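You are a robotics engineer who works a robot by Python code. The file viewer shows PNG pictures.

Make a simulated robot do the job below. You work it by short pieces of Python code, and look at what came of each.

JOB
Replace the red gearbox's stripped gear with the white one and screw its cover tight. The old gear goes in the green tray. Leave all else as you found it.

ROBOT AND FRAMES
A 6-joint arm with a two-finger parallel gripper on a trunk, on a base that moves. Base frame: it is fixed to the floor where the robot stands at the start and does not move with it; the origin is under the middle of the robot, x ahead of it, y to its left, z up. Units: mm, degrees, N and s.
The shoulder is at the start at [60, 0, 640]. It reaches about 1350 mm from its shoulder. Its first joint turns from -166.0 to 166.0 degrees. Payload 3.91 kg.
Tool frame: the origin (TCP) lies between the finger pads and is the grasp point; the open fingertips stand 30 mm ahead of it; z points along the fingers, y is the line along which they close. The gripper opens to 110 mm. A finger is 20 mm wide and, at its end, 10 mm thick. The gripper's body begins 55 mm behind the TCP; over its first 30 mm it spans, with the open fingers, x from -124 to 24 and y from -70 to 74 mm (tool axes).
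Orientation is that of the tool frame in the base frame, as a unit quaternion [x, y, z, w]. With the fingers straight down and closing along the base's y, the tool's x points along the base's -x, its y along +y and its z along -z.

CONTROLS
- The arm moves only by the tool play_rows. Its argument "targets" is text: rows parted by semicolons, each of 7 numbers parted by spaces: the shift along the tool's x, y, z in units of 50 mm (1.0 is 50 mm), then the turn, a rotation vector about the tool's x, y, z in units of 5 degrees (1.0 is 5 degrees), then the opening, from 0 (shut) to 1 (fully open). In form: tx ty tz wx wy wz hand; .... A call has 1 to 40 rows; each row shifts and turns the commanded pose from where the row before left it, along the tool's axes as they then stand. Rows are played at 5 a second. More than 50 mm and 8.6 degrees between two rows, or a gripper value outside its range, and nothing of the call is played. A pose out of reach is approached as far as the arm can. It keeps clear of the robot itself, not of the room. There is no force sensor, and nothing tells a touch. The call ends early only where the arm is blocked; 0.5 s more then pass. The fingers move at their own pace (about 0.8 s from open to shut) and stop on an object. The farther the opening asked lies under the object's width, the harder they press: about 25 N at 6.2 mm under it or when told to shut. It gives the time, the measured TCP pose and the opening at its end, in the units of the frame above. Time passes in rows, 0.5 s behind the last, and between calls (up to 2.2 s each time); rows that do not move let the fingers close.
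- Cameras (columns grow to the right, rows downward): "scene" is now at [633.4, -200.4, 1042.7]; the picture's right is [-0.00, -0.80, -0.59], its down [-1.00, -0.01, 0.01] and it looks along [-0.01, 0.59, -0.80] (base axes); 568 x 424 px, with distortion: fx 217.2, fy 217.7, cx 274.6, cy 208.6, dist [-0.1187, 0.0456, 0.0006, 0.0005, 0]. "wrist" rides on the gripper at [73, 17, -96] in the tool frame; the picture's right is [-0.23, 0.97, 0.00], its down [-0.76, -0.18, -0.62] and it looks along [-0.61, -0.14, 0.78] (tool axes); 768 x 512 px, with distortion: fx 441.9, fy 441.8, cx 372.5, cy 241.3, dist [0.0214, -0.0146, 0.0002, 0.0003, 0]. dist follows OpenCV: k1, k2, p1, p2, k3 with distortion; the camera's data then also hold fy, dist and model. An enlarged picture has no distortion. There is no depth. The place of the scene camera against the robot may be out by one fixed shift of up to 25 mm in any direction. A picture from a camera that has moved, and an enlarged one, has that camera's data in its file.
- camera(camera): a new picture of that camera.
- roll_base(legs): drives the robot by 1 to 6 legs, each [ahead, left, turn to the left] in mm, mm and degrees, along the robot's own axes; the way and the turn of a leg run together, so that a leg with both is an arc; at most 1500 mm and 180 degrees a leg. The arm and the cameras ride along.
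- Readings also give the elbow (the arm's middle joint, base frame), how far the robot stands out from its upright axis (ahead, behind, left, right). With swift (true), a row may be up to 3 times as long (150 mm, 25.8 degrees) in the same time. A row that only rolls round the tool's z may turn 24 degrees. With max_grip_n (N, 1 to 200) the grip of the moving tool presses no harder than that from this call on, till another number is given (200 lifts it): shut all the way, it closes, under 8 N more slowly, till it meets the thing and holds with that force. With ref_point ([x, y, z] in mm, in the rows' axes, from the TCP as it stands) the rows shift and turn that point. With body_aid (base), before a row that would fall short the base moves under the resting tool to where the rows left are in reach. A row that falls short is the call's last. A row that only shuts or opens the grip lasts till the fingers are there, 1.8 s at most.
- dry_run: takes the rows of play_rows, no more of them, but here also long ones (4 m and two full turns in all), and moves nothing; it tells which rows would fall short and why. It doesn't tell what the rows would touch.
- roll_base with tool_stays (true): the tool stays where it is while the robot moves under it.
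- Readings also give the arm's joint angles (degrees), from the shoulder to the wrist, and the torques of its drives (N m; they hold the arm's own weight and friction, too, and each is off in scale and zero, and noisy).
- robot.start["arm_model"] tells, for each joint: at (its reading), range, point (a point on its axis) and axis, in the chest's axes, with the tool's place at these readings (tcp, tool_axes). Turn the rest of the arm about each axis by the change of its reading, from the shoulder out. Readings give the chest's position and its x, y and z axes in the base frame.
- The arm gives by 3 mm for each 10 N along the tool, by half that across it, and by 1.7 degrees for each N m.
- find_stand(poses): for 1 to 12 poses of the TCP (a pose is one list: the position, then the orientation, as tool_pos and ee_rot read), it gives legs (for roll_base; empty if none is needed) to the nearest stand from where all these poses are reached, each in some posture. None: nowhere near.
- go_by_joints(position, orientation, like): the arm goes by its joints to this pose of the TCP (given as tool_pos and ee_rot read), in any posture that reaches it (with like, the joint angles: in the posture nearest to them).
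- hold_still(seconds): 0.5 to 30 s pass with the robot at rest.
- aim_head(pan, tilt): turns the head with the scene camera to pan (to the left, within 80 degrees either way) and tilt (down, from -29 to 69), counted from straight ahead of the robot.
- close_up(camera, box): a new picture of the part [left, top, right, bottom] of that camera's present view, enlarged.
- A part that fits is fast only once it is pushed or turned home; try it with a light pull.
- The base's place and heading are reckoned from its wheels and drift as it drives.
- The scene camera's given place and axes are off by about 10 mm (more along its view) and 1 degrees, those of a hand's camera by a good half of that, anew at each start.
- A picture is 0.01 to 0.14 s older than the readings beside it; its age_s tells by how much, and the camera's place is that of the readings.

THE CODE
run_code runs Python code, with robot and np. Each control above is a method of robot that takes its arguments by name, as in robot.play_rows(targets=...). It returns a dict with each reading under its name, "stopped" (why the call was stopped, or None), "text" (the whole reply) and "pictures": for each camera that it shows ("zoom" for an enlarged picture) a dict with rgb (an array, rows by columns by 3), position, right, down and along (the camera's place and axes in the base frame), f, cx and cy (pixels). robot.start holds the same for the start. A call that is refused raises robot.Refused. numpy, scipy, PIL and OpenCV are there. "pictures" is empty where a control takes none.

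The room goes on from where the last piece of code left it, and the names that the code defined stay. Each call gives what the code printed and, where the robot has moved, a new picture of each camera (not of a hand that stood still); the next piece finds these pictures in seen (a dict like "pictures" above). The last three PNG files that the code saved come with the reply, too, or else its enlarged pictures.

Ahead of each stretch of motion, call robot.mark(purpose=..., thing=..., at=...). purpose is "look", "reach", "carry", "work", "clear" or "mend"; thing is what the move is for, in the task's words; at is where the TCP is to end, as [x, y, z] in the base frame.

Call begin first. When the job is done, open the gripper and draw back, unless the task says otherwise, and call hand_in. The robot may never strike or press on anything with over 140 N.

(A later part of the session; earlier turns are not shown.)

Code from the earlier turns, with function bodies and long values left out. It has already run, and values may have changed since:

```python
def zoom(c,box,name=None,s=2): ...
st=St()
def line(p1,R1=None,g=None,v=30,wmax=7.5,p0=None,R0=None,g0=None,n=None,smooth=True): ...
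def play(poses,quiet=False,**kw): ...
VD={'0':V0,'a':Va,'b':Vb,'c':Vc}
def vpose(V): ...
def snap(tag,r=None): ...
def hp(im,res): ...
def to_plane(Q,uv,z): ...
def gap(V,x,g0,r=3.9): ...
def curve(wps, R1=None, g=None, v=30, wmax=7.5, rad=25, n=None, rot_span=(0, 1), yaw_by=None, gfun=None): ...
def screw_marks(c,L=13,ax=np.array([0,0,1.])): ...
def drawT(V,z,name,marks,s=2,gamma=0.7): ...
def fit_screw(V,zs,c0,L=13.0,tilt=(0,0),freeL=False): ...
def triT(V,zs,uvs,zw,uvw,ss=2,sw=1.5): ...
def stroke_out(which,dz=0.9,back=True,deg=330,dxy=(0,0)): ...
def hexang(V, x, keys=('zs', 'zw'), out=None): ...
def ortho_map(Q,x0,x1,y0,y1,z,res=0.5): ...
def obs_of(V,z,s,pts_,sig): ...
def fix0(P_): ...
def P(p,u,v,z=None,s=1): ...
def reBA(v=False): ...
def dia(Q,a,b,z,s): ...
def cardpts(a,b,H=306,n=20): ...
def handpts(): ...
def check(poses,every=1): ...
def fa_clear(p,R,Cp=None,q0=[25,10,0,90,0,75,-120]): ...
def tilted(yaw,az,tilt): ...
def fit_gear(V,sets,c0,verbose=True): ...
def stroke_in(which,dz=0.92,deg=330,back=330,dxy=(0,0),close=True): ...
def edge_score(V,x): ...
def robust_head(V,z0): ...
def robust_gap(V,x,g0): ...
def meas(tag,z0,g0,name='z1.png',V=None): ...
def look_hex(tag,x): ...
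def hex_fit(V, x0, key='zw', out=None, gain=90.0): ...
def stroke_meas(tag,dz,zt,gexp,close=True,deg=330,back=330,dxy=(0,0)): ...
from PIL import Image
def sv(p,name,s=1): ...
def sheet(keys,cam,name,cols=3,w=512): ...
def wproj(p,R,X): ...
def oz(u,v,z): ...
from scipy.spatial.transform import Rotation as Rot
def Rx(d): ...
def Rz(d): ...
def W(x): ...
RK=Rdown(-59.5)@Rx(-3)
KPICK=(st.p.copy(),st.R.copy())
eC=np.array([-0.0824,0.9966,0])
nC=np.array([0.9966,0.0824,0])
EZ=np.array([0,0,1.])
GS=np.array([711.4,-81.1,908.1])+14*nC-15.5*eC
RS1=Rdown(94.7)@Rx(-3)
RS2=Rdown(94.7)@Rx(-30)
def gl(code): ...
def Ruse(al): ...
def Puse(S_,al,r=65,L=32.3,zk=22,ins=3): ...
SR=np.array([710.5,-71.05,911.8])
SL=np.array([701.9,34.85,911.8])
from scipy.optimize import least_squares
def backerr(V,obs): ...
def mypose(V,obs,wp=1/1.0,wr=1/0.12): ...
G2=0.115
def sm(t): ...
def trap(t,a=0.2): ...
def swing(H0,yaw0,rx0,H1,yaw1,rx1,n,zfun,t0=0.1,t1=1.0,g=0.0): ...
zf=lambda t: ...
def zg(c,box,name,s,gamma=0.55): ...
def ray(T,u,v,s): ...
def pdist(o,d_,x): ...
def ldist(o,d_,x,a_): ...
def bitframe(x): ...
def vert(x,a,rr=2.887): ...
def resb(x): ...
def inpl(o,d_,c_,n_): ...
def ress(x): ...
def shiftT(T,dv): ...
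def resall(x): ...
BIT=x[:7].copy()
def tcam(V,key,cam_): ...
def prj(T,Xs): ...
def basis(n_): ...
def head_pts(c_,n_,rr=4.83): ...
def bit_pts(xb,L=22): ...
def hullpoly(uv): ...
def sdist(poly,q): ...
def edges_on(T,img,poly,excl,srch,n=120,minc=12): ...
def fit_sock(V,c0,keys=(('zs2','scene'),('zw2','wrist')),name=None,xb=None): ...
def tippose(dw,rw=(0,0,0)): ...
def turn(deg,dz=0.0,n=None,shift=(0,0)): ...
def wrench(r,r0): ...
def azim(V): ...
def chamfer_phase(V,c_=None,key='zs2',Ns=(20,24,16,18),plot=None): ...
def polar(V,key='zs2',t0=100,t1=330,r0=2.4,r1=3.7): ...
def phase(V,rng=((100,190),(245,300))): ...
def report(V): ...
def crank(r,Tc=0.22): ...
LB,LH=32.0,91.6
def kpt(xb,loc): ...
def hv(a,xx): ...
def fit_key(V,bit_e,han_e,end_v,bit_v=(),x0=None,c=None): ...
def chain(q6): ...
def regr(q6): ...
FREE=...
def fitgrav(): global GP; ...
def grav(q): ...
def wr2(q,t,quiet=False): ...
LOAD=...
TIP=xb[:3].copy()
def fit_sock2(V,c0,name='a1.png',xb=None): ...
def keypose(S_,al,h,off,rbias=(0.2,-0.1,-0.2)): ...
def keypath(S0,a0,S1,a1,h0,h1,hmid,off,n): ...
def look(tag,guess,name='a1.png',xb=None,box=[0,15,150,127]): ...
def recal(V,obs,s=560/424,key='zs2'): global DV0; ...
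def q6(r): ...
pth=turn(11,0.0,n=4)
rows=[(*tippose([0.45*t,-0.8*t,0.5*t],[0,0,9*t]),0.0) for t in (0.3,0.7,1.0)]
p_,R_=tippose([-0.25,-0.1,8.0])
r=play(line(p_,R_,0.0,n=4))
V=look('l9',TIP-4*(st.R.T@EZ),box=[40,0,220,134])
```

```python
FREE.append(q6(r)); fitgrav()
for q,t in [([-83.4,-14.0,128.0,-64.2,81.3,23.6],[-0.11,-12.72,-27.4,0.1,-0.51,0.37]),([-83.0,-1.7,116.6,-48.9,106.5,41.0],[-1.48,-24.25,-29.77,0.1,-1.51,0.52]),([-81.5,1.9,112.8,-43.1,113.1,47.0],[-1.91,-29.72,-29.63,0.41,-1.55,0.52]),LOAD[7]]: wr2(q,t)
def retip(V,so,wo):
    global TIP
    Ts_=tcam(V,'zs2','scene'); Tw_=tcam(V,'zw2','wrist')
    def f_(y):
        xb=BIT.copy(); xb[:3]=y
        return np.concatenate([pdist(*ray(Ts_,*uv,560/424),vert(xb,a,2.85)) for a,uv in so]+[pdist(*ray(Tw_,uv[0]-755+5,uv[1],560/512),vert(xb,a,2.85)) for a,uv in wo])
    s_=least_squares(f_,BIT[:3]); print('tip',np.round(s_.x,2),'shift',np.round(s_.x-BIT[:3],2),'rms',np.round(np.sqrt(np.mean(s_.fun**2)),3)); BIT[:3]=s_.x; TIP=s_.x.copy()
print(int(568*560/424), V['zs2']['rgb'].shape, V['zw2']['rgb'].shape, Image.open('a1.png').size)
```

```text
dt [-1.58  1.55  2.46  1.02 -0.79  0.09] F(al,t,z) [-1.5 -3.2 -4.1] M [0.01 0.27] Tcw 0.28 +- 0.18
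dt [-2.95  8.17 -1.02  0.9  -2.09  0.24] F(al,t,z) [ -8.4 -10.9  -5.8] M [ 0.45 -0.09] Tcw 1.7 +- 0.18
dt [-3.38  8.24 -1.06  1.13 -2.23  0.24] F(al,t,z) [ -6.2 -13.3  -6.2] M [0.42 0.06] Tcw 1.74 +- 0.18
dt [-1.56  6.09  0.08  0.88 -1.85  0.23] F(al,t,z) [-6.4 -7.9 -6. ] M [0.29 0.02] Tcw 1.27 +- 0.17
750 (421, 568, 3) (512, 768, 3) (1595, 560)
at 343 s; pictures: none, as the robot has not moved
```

```python
def retip(V,so,wo):
    global TIP
    Ts_=tcam(V,'zs2','scene'); Tw_=tcam(V,'zw2','wrist'); hs=V['zs2']['rgb'].shape[0]; x0=int(568*560/hs)
    def f_(y):
        xb=BIT.copy(); xb[:3]=y
        return np.concatenate([pdist(*ray(Ts_,*uv,560/hs),vert(xb,a,2.85)) for a,uv in so]+[pdist(*ray(Tw_,uv[0]-x0,uv[1],560/512),vert(xb,a,2.85)) for a,uv in wo])
    s_=least_squares(f_,BIT[:3]); print('tip',np.round(s_.x,2),'shift',np.round(s_.x-BIT[:3],2),'rms',np.round(np.sqrt(np.mean(s_.fun**2)),3)); BIT[:3]=s_.x; TIP=s_.x.copy()
retip(V,[(-120,(405,163)),(-60,(423,248)),(0,(486,302))],[(60,(1045,279)),(0,(1078,283)),(-60,(1116,335)),(-120,(1121,377))])
pth=keypath(SL,-136.4,SR,-69.8,3.3,3.2,7,np.array([0.6,-0.1,2.6]),15)
check(pth)
robot.mark(purpose='work',thing='right cover screw',at=list(np.round(pth[-1][0]-[0,0,7],0)))
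r=play(pth); SCR=SR
FREE.append(q6(r)); fitgrav()
V=look('r1',TIP-3.2*(st.R.T@EZ)); report(V)
Bw=vpose(V)[1]@bitframe(BIT); print('bit az',np.degrees(np.arctan2(Bw[1,0],Bw[0,0])),'tilt',np.degrees(Bw[:2,2]))
```

```text
tip [-65.63  28.85  38.87] shift [-0.59 -0.03 -0.22] rms 0.059
min clearance forearm, upper arm, hand [212.09 101.52  99.75] 
q min [-83.32 -35.71   0.   114.97 -67.6   40.06  -8.84] 
q max [-62.84  -1.52   0.   140.37 -47.92 108.05  41.06]
t 346.9 pos [716.4, -140.7, 958.1] err [ 0.39 -0.04 -1.86] rot err [0.15, -0.29, 0.12] w 4.2 q [-63.4, -35.6, 0.0, 140.6, -65.5, 40.3, -7.9] tq [1.15, 14.08, 0.46, -32.81, -0.66, -0.3, 0.27] stopped None
view r1 cam-based tool [ 715.31 -141.22  957.83] minus cmd [-0.7  -0.56 -2.13] rot [ 0.11 -0.24  0.12]
socket in tool [-65.45  31.7   40.29] n [58, 120] mad 0.051 socket-tip (world) [ 0.02 -0.13 -3.18]
cmd az -68.19 az [-68.06 -70.05] rot err [ 0.11 -0.24  0.12] true-aim [-0.65  0.15 -2.74] phase (np.float64(4.6), np.float64(0.0024), np.float64(0.0124), 194)
bit az -69.47925329173192 tilt [-0.14  0.09]
at 347 s; pictures: scene, wrist, a1.png
```

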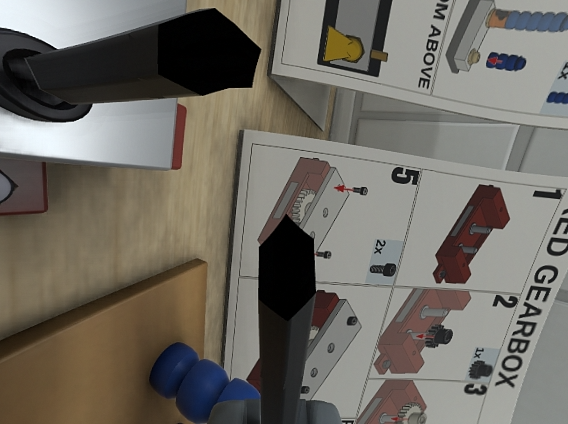

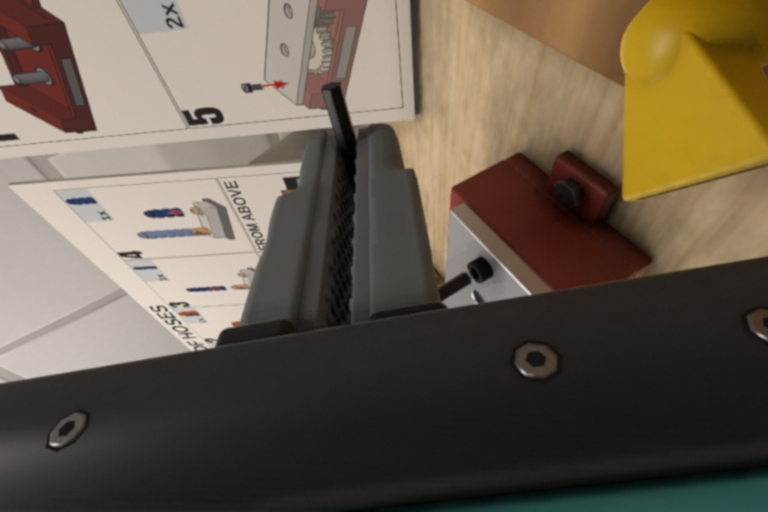

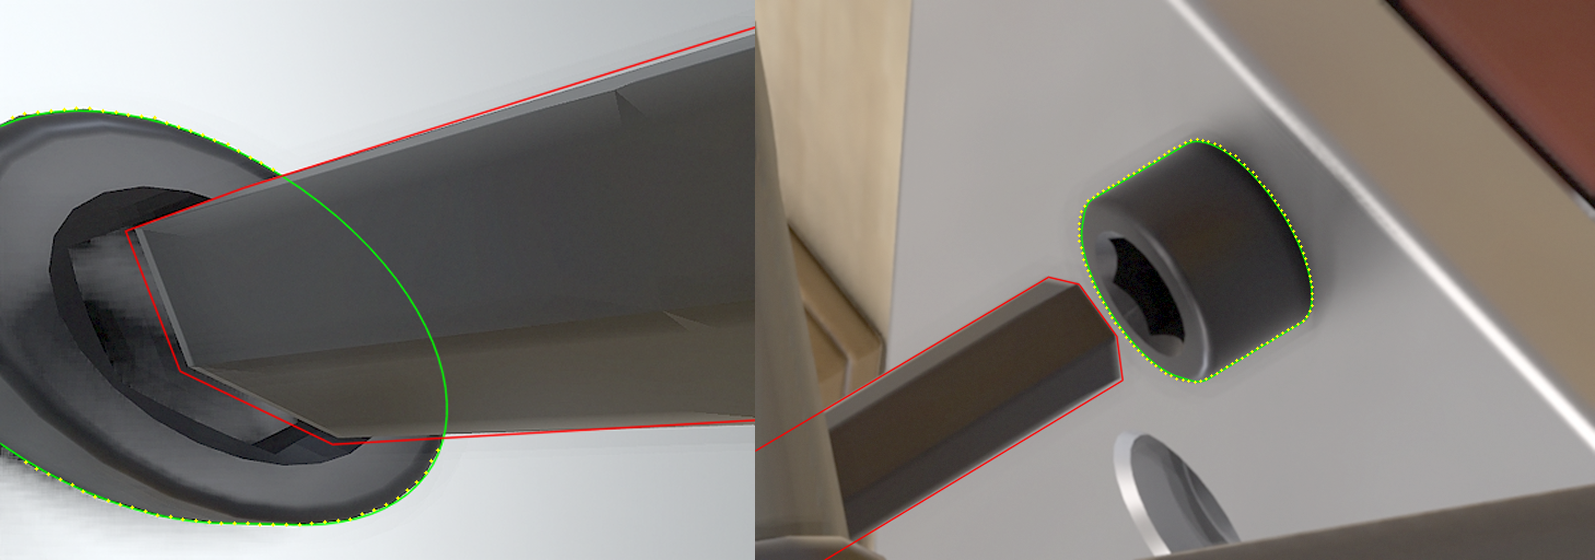

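```python
p_,R_=tippose([-0.1,-0.15,-3.3])
r=play(line(p_,R_,0.0,n=3))
V=look('r2',TIP+0.1*(st.R.T@EZ),name='a2.png')
d_=V['d']
if np.hypot(d_[0]-0.12,d_[1])<0.55 and d_[2]>-0.6:
    p_,R_=tippose([d_[0]-0.12,d_[1],-3.9+d_[2]])
    r=play(line(p_,R_,0.0,n=3)); wr2(*q6(r))
    V=look('r3',TIP+3.6*(st.R.T@EZ)); report(V)
```

```text
t 347.9 pos [717.2, -141.6, 955.2] err [ 1.29 -0.79 -1.46] rot err [0.15, -0.29, 0.12] w 4.2 q [-63.4, -35.6, 0.0, 140.9, -65.9, 40.1, -7.3] tq [1.61, 13.11, 0.57, -32.14, -0.52, -0.43, 0.26] stopped None
view r2 cam-based tool [ 716.09 -141.52  954.58] minus cmd [ 0.18 -0.71 -2.08] rot [ 0.15 -0.32  0.1 ]
socket in tool [-65.88  28.5   38.89] n [68, 96] mad 0.024 socket-tip (world) [0.07 0.29 0.31]
t 348.7 pos [715.7, -141.3, 951.5] err [-0.16 -0.78 -1.57] rot err [0.15, -0.29, 0.12] w 4.2 q [-63.5, -35.5, 0.0, 141.2, -66.4, 40.1, -6.7] tq [1.34, 15.08, 0.15, -31.44, -0.47, -0.43, 0.27] stopped None
dt [-0.03  1.33  0.99  0.14 -0.1  -0.01] F(al,t,z) [-1.1  1.6 -2. ] M [-0.01  0.03] Tcw 0.01 +- 0.17
view r3 cam-based tool [ 716.75 -142.06  950.1 ] minus cmd [ 0.89 -1.53 -2.98] rot [ 0.18 -0.28  0.05]
socket in tool [-65.77  25.56  37.58] n [76, 97] mad 0.026 socket-tip (world) [0.29 0.2  3.52]
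cmd az -68.19 az [-68.13 -70.47] rot err [ 0.18 -0.28  0.05] true-aim [-0.89 -0.37 -2.63] phase (np.float64(4.4), np.float64(0.0025), np.float64(0.0125), 191)
at 349 s; pictures: scene, wrist, a2.png, a1.png
```

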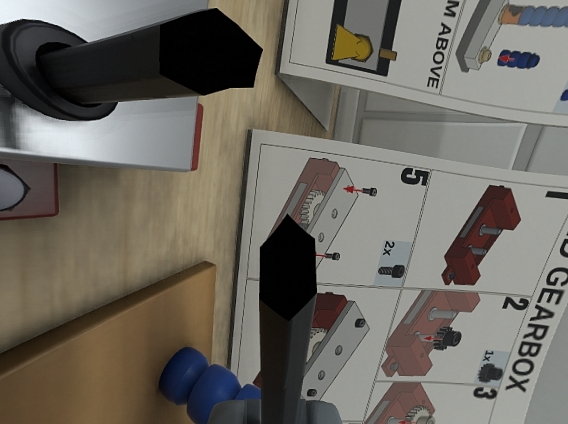

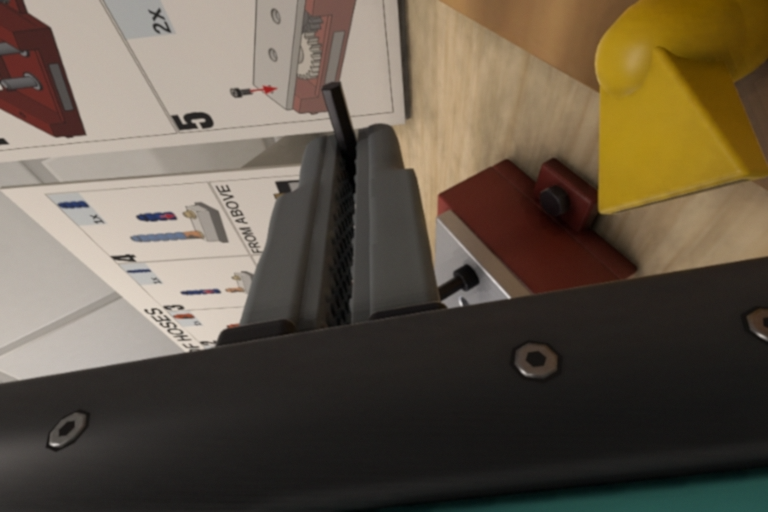

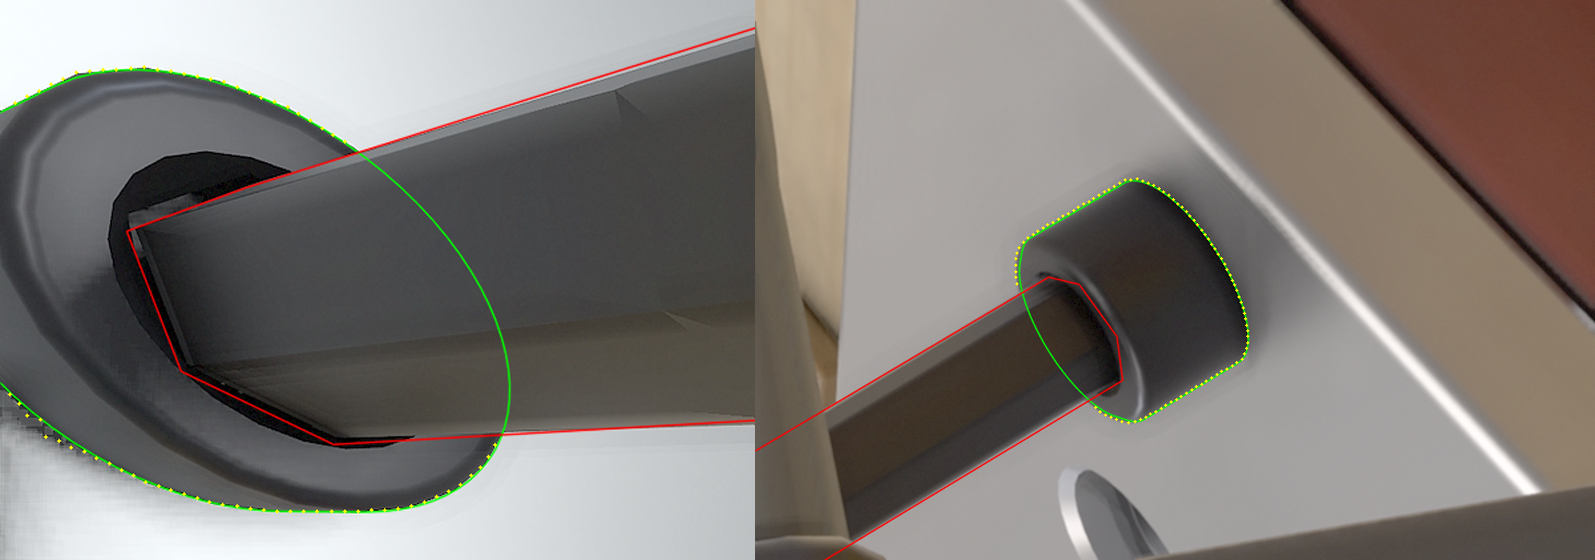

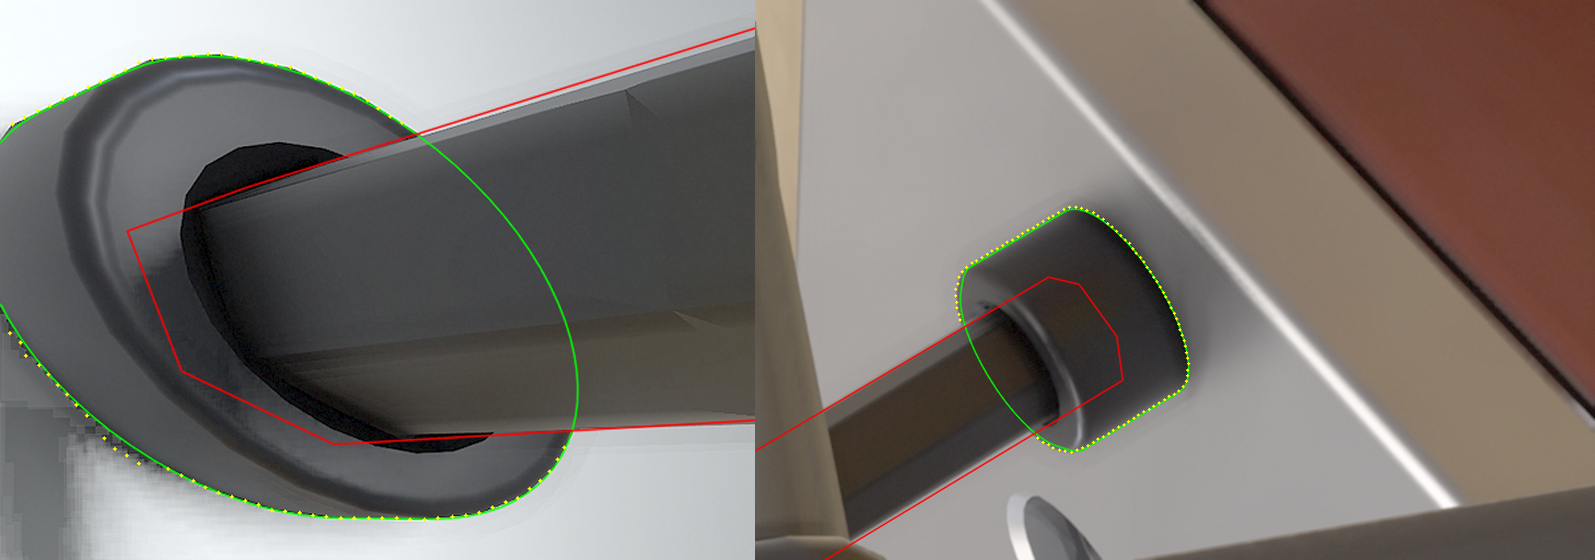

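```python
pth=turn(32,-0.2,n=9)
r=play(pth); wr2(*q6(r))
V=look('r4',V['c']+[-0.3,1.3,-2.6]); report(V)
Image.fromarray(np.vstack([polar(VD[k],t0=90,t1=320) for k in ['r3','r4']])).save('a2.png')
```

```text
t 351.1 pos [681.4, -134.3, 951.2] err [ 3.12 -1.74 -1.67] rot err [-0.29, -0.79, 0.2] w 4.3 q [-79.8, -24.7, 0.0, 135.9, -65.2, 80.7, 19.9] tq [-1.64, 4.38, 0.28, -28.84, 0.51, -1.2, 0.46] stopped None
dt [-3.07  3.33  1.51  1.45 -1.42  0.18] F(al,t,z) [-5.9 -7.2 -4.8] M [0.08 0.07] Tcw 0.99 +- 0.18
view r4 cam-based tool [ 679.65 -133.6   950.24] minus cmd [ 1.37 -1.04 -2.63] rot [-0.37 -0.78  0.15]
socket in tool [-66.47  26.8   33.9 ] n [88, 75] mad 0.023 socket-tip (world) [-3.34  1.39  4.07]
cmd az -100.19 az [-100.02  -99.27] rot err [-0.37 -0.78  0.15] true-aim [ 2.48 -1.24 -2.83] phase (np.float64(14.5), np.float64(0.0036), np.float64(0.0123), 186)
at 351 s; pictures: scene, wrist, a1.png, a2.png
```

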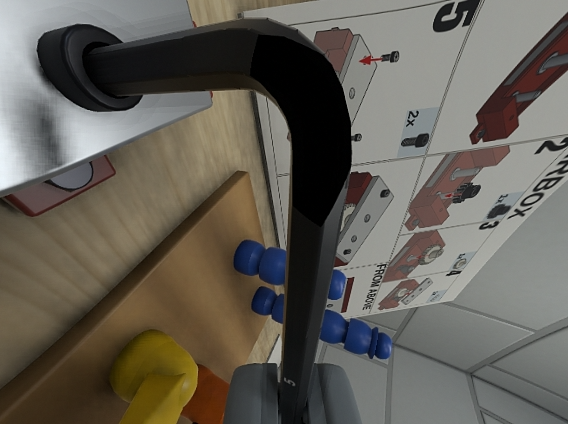

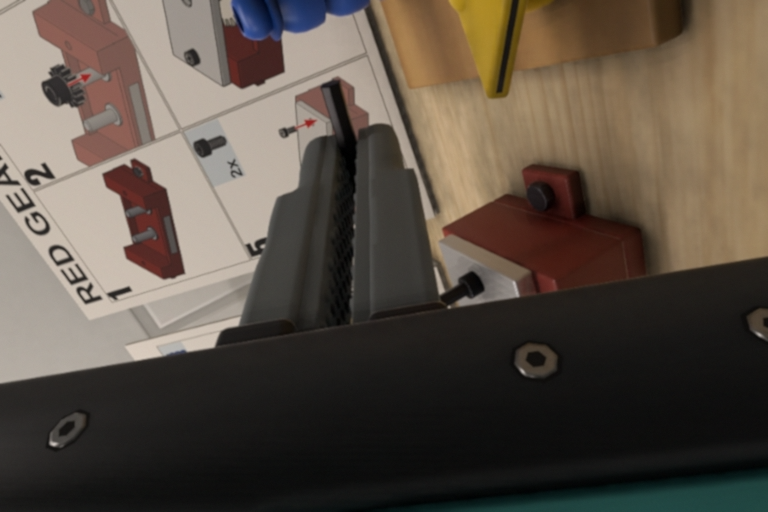

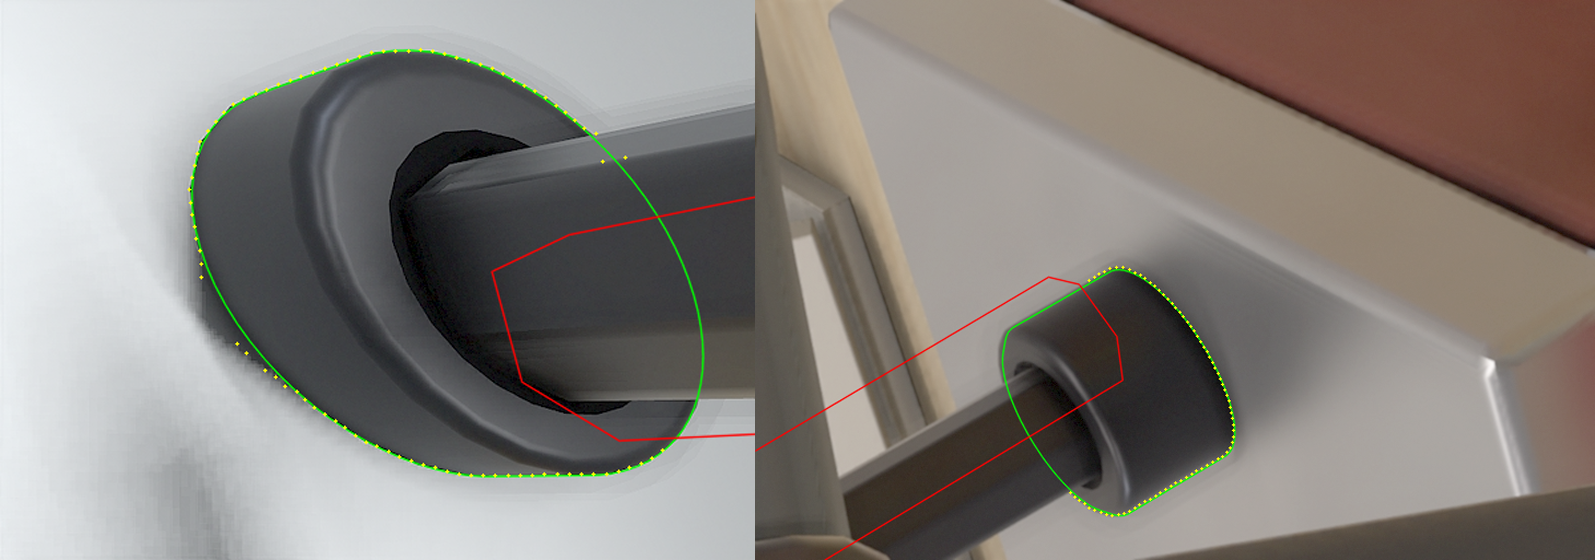

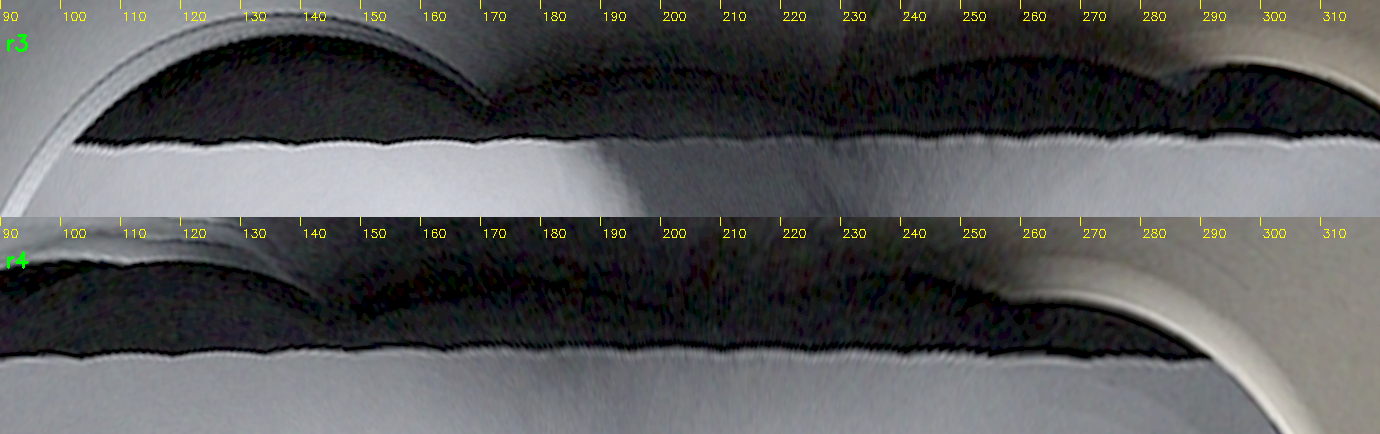

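```python
robot.mark(purpose='work',thing='hex key out of right cover screw',at=list(np.round(st.p+[12,-4,10],0)))
rows=[(*tippose([0.5*t,-0.5*t,0.5*t],[0,0,10*t]),0.0) for t in (0.3,0.7,1.0)]
r=play(rows); w_=wr2(*q6(r))
V=look('r5',V['c']+[0.2,-1.2,2.8],name='a2.png'); report(V)
if np.hypot(*w_[:2])<3.5:
    p_,R_=tippose([0,0,8.5])
    r=play(line(p_,R_,0.0,n=4)); wr2(*q6(r))
    V=look('r6',TIP-4*(st.R.T@EZ),box=[0,0,180,134]); report(V)
```

```text
t 352.0 pos [689.6, -138.6, 952.0] err [-0.36 -0.8  -1.37] rot err [-0.07, 0.01, -0.21] w 4.2 q [-77.1, -28.7, 0.0, 137.8, -66.9, 70.6, 13.1] tq [1.39, 5.04, 0.38, -31.48, -0.96, -0.02, 0.36] stopped None
dt [-0.02 -0.98 -0.46 -0.04 -0.09  0.08] F(al,t,z) [ 0.5 -0.3  0.9] M [-0.07  0.12] Tcw -0.13 +- 0.17
view r5 cam-based tool [ 690.24 -138.76  951.25] minus cmd [ 0.28 -0.96 -2.12] rot [-0.06 -0.15 -0.25]
socket in tool [-66.17  25.65  36.88] n [89, 96] mad 0.032 socket-tip (world) [-0.3   0.49  3.76]
cmd az -90.19 az [-90.43 -92.11] rot err [-0.06 -0.15 -0.25] true-aim [-1.04  0.11 -2.97] phase (np.float64(14.7), np.float64(0.0025), np.float64(0.0126), 194)
t 353.1 pos [690.1, -136.9, 960.2] err [ 0.14  0.9  -1.67] rot err [0.06, 0.01, -0.12] w 4.2 q [-76.9, -28.9, 0.0, 137.0, -66.6, 70.8, 12.2] tq [1.48, 5.77, 0.37, -31.53, -0.91, -0.06, 0.27] stopped None
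dt [ 0.07 -0.36 -0.4   0.02 -0.11 -0.01] F(al,t,z) [0.2 0.2 0.3] M [-0.1   0.05] Tcw -0.14 +- 0.17
view r6 cam-based tool [ 690.71 -136.86  958.06] minus cmd [ 0.74  0.94 -3.81] rot [-0.09  0.01 -0.36]
socket in tool [-65.58  33.62  39.94] n [91, 120] mad 0.058 socket-tip (world) [-1.24  0.04 -4.72]
cmd az -90.19 az [-90.55 -91.35] rot err [-0.09  0.01 -0.36] true-aim [-0.12  0.62 -2.89] phase (np.float64(14.4), np.float64(0.0026), np.float64(0.0127), 194)
at 353 s; pictures: scene, wrist, a2.png, a1.png
```

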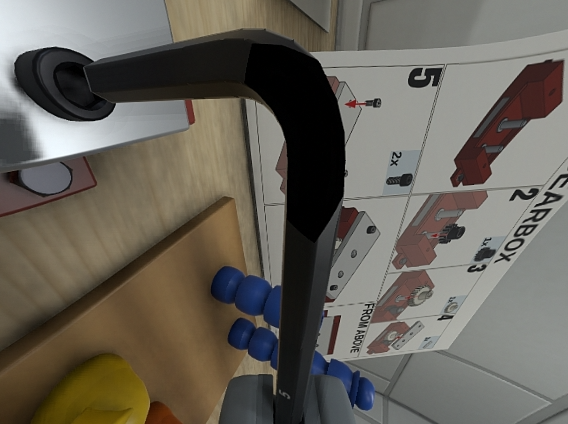

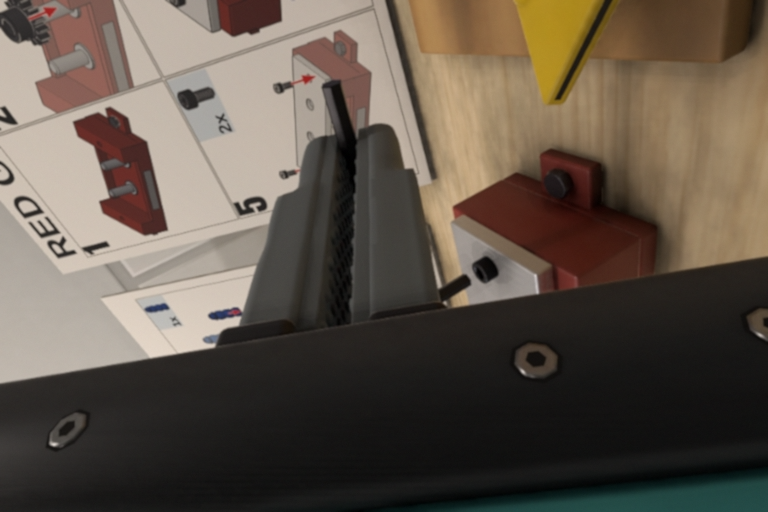

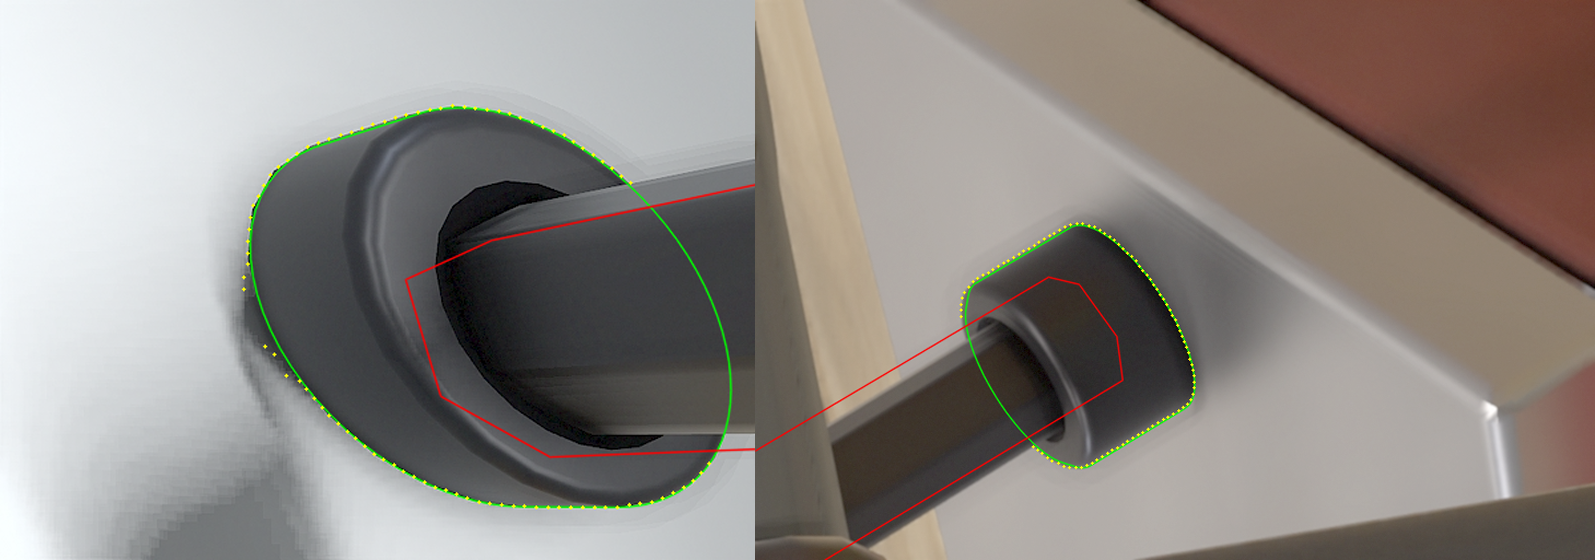

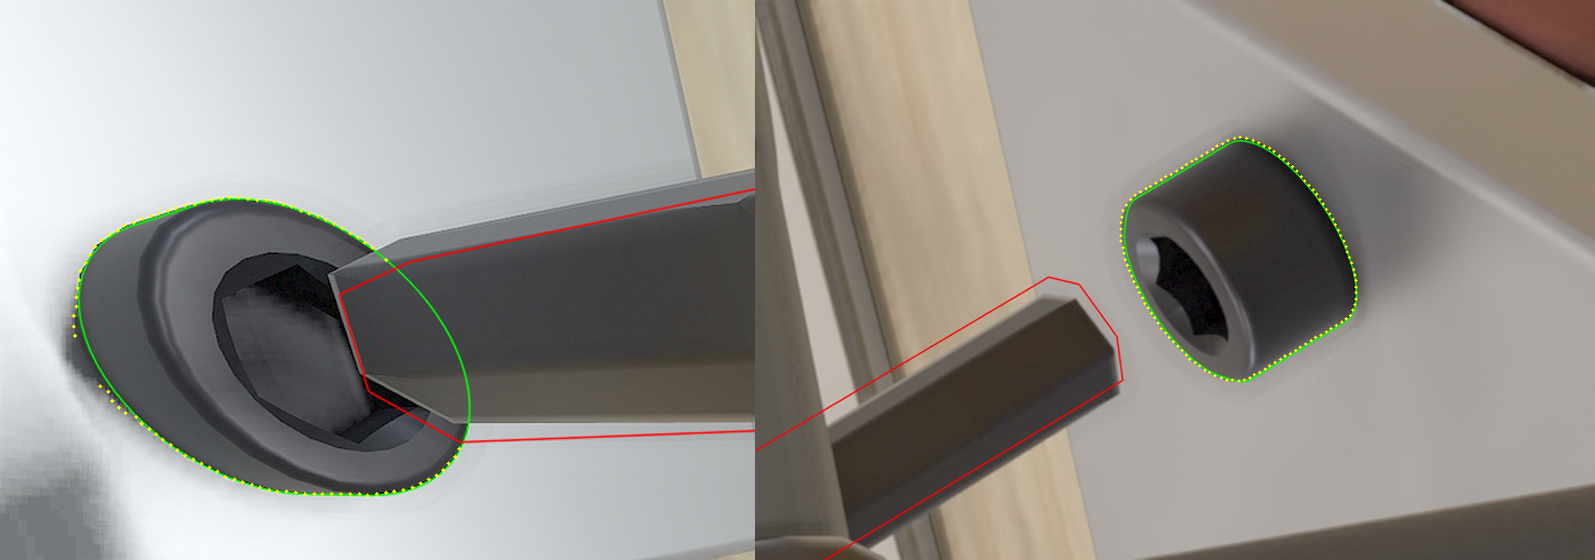

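```python
retip(V,[(-120,(328,274)),(-60,(360,374)),(0,(453,422))],[(60,(1044,294)),(0,(1075,298)),(-60,(1113,349)),(-120,(1119,393))])
BIT[5]+=0.5; BIT[4]+=0.25
HP=kpt(BIT,[66,0,LB]); print('handle at grip',HP)
Bflat=np.c_[-eC,-EZ,nC]; RF=Bflat@bitframe(BIT).T; 
U_,_,Vt_=np.linalg.svd(RF); RF=U_@Vt_
print('vs nominal',np.degrees(Rot.from_matrix(RS2.T@RF).as_rotvec()))
H0=st.p+st.R@HP; H1=GS+np.array([0.8,0,2.4+5])
dR=Rot.from_matrix(RF@st.R.T).as_rotvec(); pth=[]; n=19
for i in range(1,n+1):
    t=i/n; s_=float(trap((t-0.02)/0.86)); R_=Rot.from_rotvec(dR*s_).as_matrix()@st.R
    H=H0+(H1-H0)*s_; H[2]=H0[2]+(H1[2]-H0[2])*float(sm((t-0.35)/0.65))+8*np.sin(np.pi*min(1,t/0.7))**2
    pth.append((H-R_@HP,R_,0.0))
for p_,R_,_ in pth: print(np.round(p_,0),'tip',np.round(p_+R_@TIP-[.8,0,2.6],0),'handle z',np.round((p_+R_@HP)[2]-2.6))
check(pth)
```

```text
tip [-66.13  28.61  38.47] shift [-0.5  -0.25 -0.41] rms 0.053
handle at grip [-0.64 -0.29 22.45]
vs nominal [ 2.8  -1.21  0.33]
[ 690. -138.  962.] tip [710. -71. 918.] handle z 950.0
[ 691. -137.  964.] tip [709. -70. 919.] handle z 951.0
[ 693. -135.  968.] tip [707. -68. 921.] handle z 953.0
[ 696. -132.  972.] tip [705. -65. 923.] handle z 954.0
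[ 699. -128.  975.] tip [702. -62. 925.] handle z 956.0
[ 702. -125.  978.] tip [699. -59. 928.] handle z 957.0
[ 706. -122.  979.] tip [697. -56. 929.] handle z 957.0
[ 710. -119.  979.] tip [694. -53. 930.] handle z 955.0
[ 713. -116.  976.] tip [692. -50. 929.] handle z 952.0
[ 717. -112.  971.] tip [691. -47. 927.] handle z 947.0
[ 721. -109.  966.] tip [690. -44. 925.] handle z 941.0
[ 725. -106.  960.] tip [689. -41. 923.] handle z 935.0
[ 729. -103.  955.] tip [688. -38. 922.] handle z 930.0
[733. -99. 950.] tip [689. -36. 921.] handle z 926.0
[736. -97. 945.] tip [689. -34. 920.] handle z 922.0
[737. -96. 941.] tip [689. -32. 918.] handle z 918.0
[737. -96. 938.] tip [689. -32. 915.] handle z 915.0
[737. -96. 936.] tip [689. -32. 914.] handle z 914.0
[737. -96. 936.] tip [689. -32. 913.] handle z 913.0
min clearance forearm, upper arm, hand [ 85.45 109.1   52.88] 
q min [-76.29 -29.22   0.   113.97 -66.07  66.2  -55.9 ] 
q max [-39.48  -7.39   0.   136.83  16.48  95.17  11.19]
at 353 s; pictures: none, as the robot has not moved
```

```python
robot.mark(purpose='carry',thing='hex key',at=list(np.round(pth[-1][0]-[0,0,5],0)))
r=play(pth)
V=snap('t1')
V['zs']=zoom('scene',[34,0,534,373],'a1.png',2)
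V['zw']=zoom('wrist',[260,60,680,340],'a3.png',1.5)
```

```text
t 357.5 pos [737.3, -95.2, 933.2] err [-0.18  0.48 -2.38] rot err [-0.1, -0.15, -0.19] w 4.2 q [-39.9, -7.6, 0.0, 114.6, 16.4, 94.4, -55.3] tq [1.83, -26.65, 0.29, -29.59, 0.41, 0.35, 0.1] stopped None
view t1 cam-based tool [737.47 -95.36 932.  ] minus cmd [-0.01  0.32 -3.58] rot [-0.19 -0.41 -0.12]
at 358 s; pictures: scene, wrist, a1.png, a3.png
```

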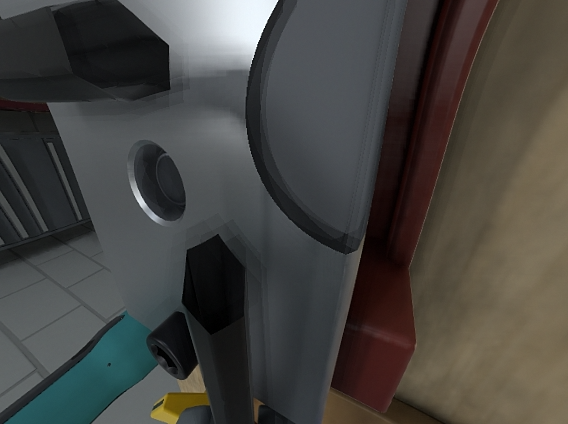

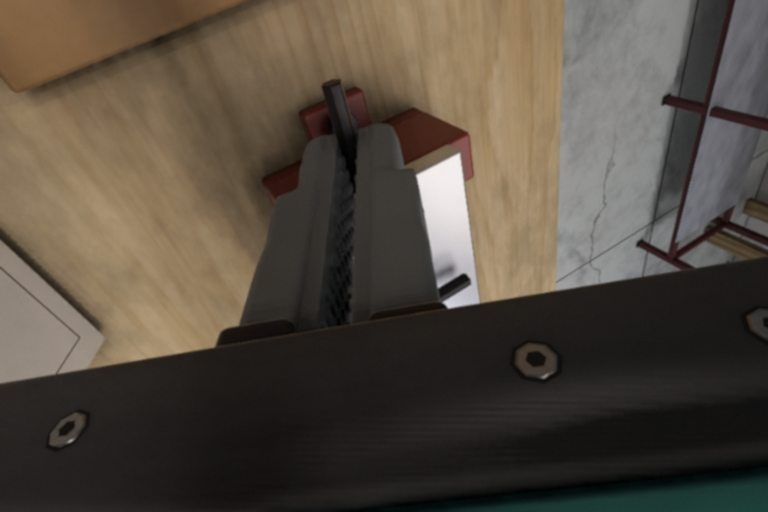

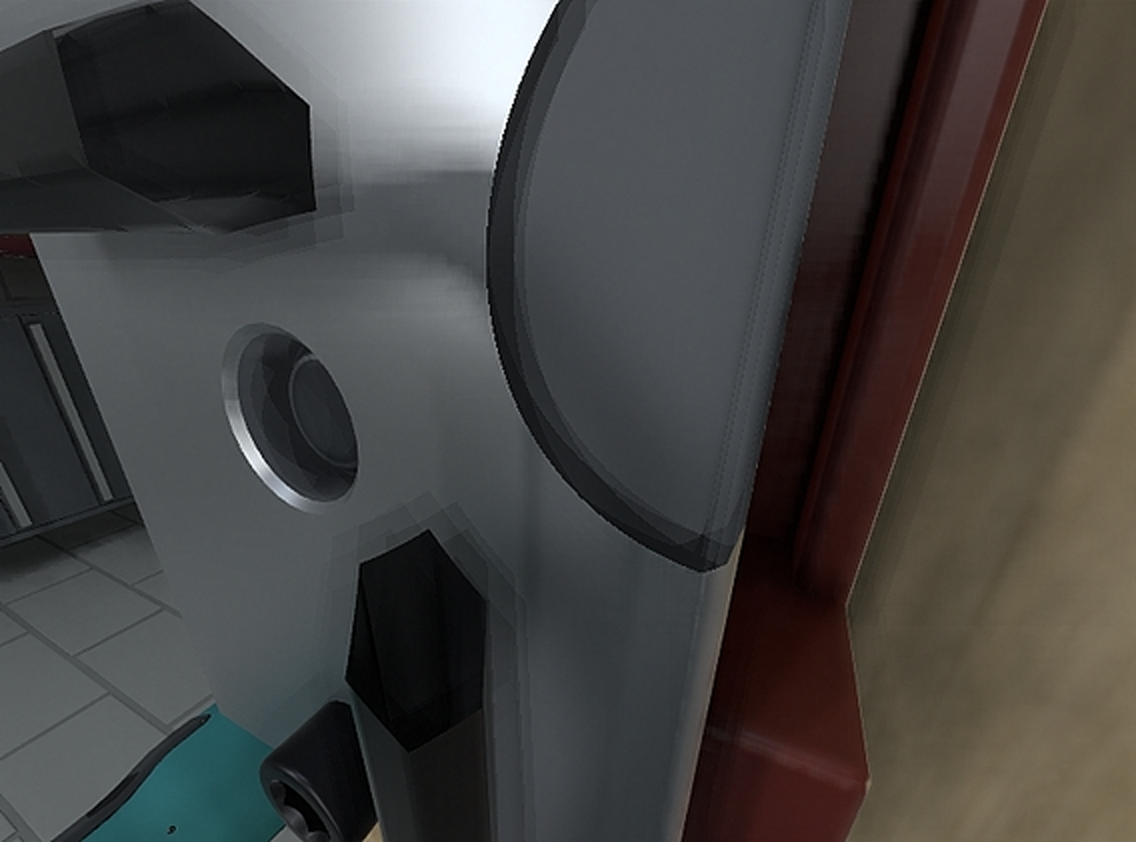

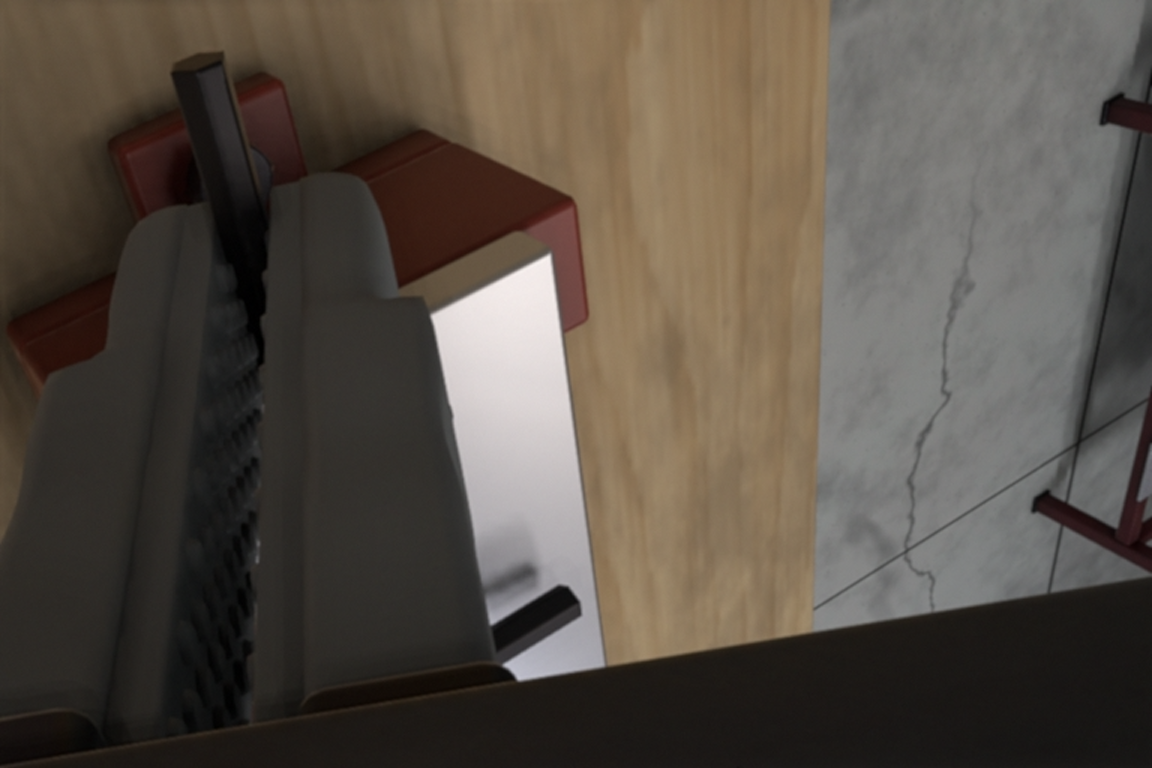

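```python
pp,RR=mypose(V,[('zs','scene','h1',(293,421),2),('zw','wrist','cFR',(552,252),1.5),('zw','wrist','hFR',(575,199),1.5)])
hk=pp+RR@HP; ck=pp+RR@kpt(BIT,[0,0,LB]); tk=pp+RR@TIP
print('aim-true',st.p-pp,'handle',hk,'corner',ck,'tip',tk)
gap=min(hk[2],ck[2],tk[2])-908.1; print('gap',gap)
if 2<gap<7:
    r=play(line(st.p-[0,0,gap],st.R,0.0,n=3))
    GA=st.p+st.R@HP; R_a=st.R.copy()
    robot.mark(purpose='reach',thing='hex key',at=list(np.round(GA-RS1[:,2]*22.5,0)))
    rows=[(st.p,st.R,G2)]; dR=Rot.from_matrix(RS1@R_a.T).as_rotvec()
    for t in (0.1,0.32,0.58,0.82,1.0):
        R_=Rot.from_rotvec(dR*t).as_matrix()@R_a; rows.append((GA-R_@(HP*(1-t)+np.array([0,0,22.5])*t),R_,G2))
    r=play(rows)
    V=snap('t2')
    V['zs']=zoom('scene',[34,50,534,423],'a1.png',2)
    V['zw']=zoom('wrist',[260,60,680,340],'a3.png',1.5)
```

```text
shift [-0.17  1.18  0.76  0.15 -0.08  0.15] res mm [-0.36 -0.12 -0.29 -0.17 -0.1   0.03]
aim-true [ 0.17 -1.5   2.83] handle [727.43 -93.92 912.59] corner [721.96 -28.14 912.5 ] tip [690.07 -30.8  912.23]
gap 4.125851163514994
t 358.4 pos [738.2, -94.9, 930.0] err [ 0.72  0.78 -1.45] rot err [-0.02, -0.23, -0.21] w 4.2 q [-39.8, -7.6, 0.0, 115.0, 16.4, 94.1, -55.6] tq [1.72, -23.83, 0.51, -28.35, 0.29, 0.32, 0.17] stopped None
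t 360.4 pos [729.4, -93.7, 931.8] err [ 0.8   1.6  -2.04] rot err [-0.12, -0.17, -0.08] w 12.0 q [-47.5, -14.5, 0.0, 118.6, 1.8, 78.0, -47.0] tq [0.99, -16.46, 0.36, -30.69, 0.13, -0.21, 0.2] stopped None
view t2 cam-based tool [728.86 -95.03 930.47] minus cmd [ 0.26  0.27 -3.38] rot [-0.27 -0.29 -0.09]
at 360 s; pictures: scene, wrist, a1.png, a3.png
```

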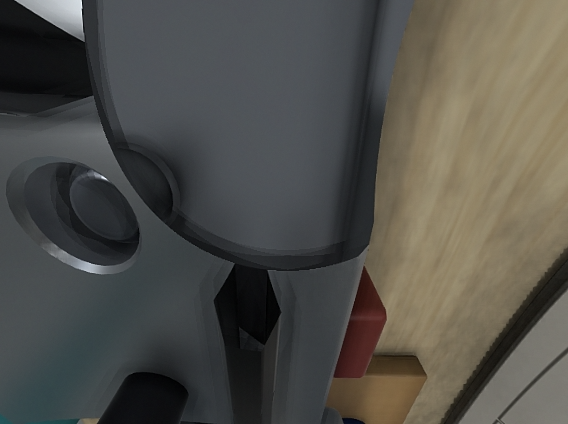

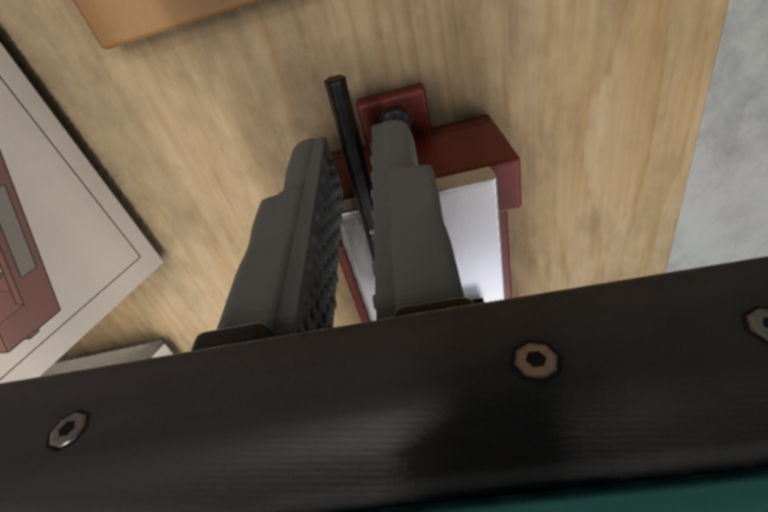

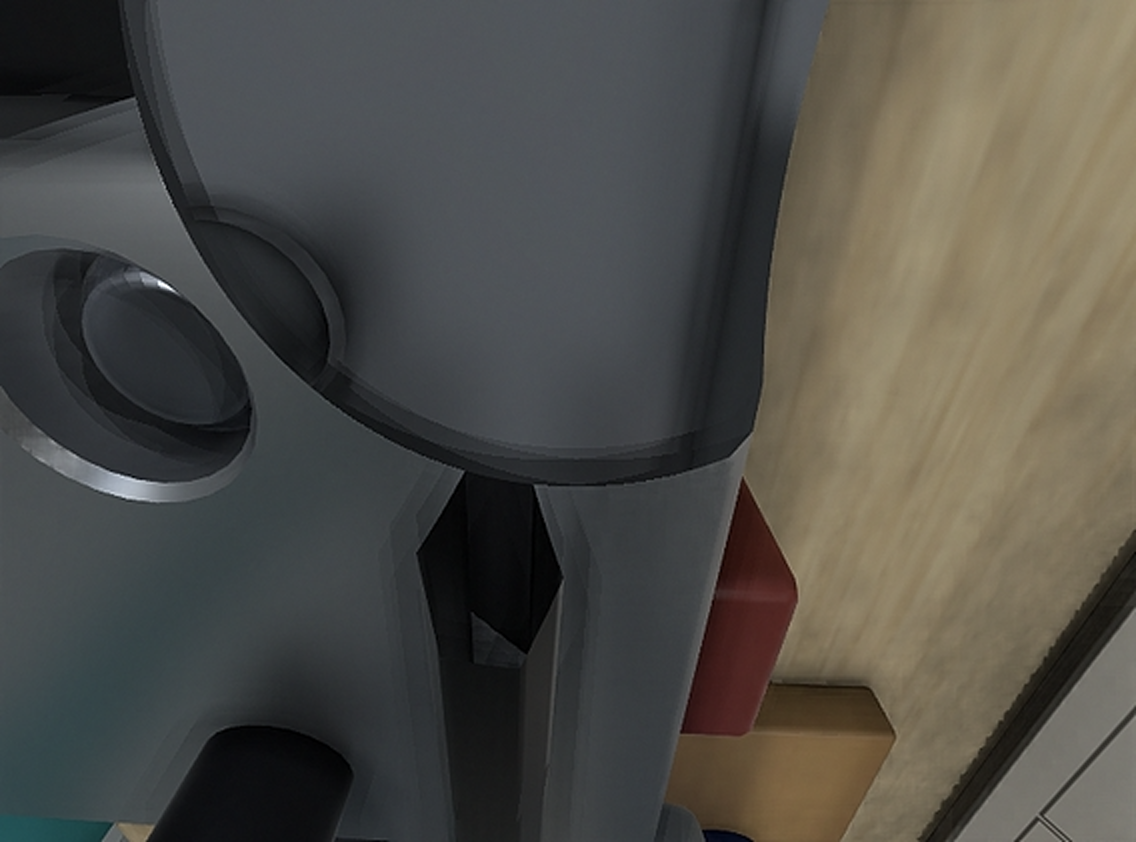

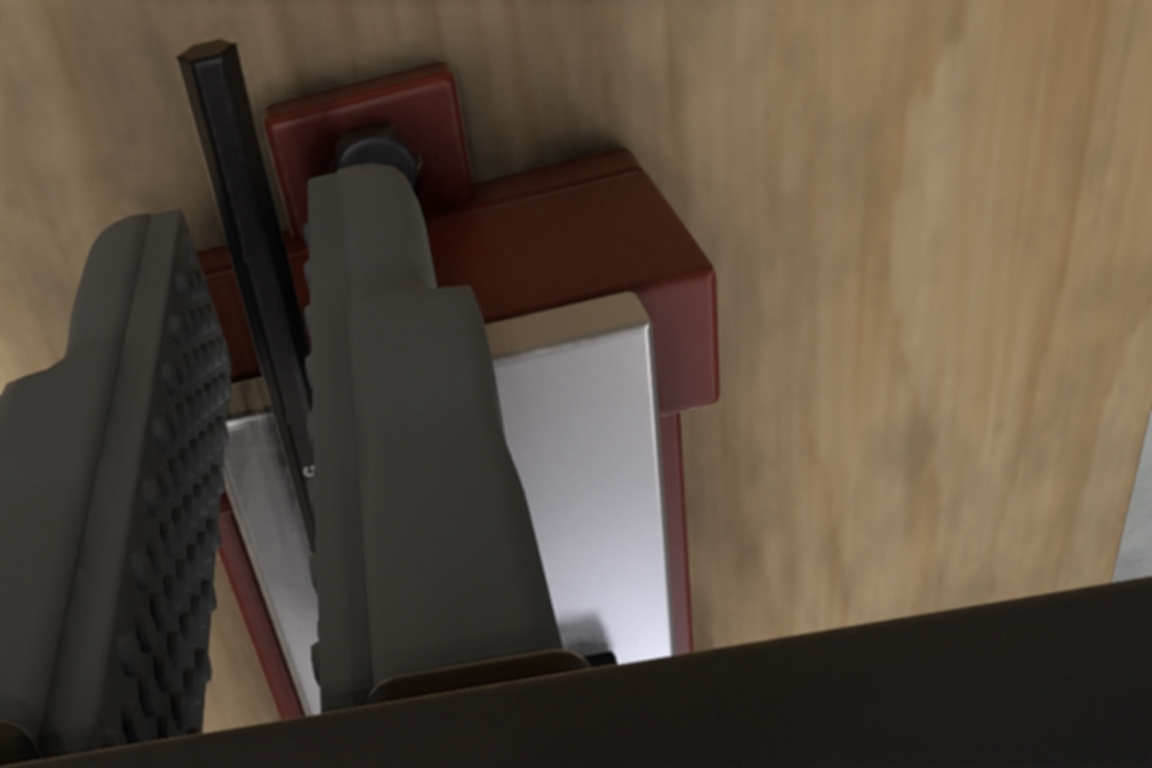

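```python
pp,RR=mypose(V,[('zw','wrist','cFR',(650,322),1.5),('zw','wrist','hFR',(714,271),1.5),('zs','scene','hBR',(757,734),2)])
ZK=pp[2]-908.1; print('aim-true',st.p-pp,'key depth',ZK)
hov=KPICK[0]-RK[:,2]*12
pth=curve([st.p+[0,0,70],np.array([735,-115,1090.]),np.array([850,-400,1212.]),np.array([1010,-715,1212.]),np.array([1046,-783,1090.]),hov-RK[:,2]*60,hov],RK,0.0,v=44,rad=50,rot_span=(0.17,0.83),yaw_by=-154.2)
print(len(pth)); check(pth); print(np.round(pth[-1][1]-RK,3))
for i in range(0,len(pth),4): print(np.round(pth[i][0]), np.round(np.degrees(np.arctan2(-pth[i][1][1,0],-pth[i][1][0,0]))))
```

```text
shift [-0.64  0.67 -0.18 -0.03  0.05 -0.17] res mm [-0.42  0.4  -0.17 -0.04 -0.68  0.2 ]
aim-true [ 0.38 -0.94  3.56] key depth 22.187039259744893
40
min clearance forearm, upper arm, hand [19.96 47.53 48.63] 
q min [-47.   -18.19   0.    68.49   2.13  74.28 -47.73] 
q max [ 32.62  12.4    0.   118.21   3.17 106.64  26.97]
[[-0.  0.  0.]
 [ 0.  0.  0.]
 [ 0.  0. -0.]]
[729. -95. 936.] 95.0
[729. -96. 983.] 95.0
[ 737. -118. 1077.] 86.0
[ 781. -230. 1139.] 64.0
[ 837. -368. 1198.] 38.0
[ 911. -520. 1212.] 11.0
[ 987. -669. 1212.] -17.0
[1037. -765. 1121.] -41.0
[1052. -789. 1006.] -59.0
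[1057. -790.  932.] -60.0
at 360 s; pictures: none, as the robot has not moved
```

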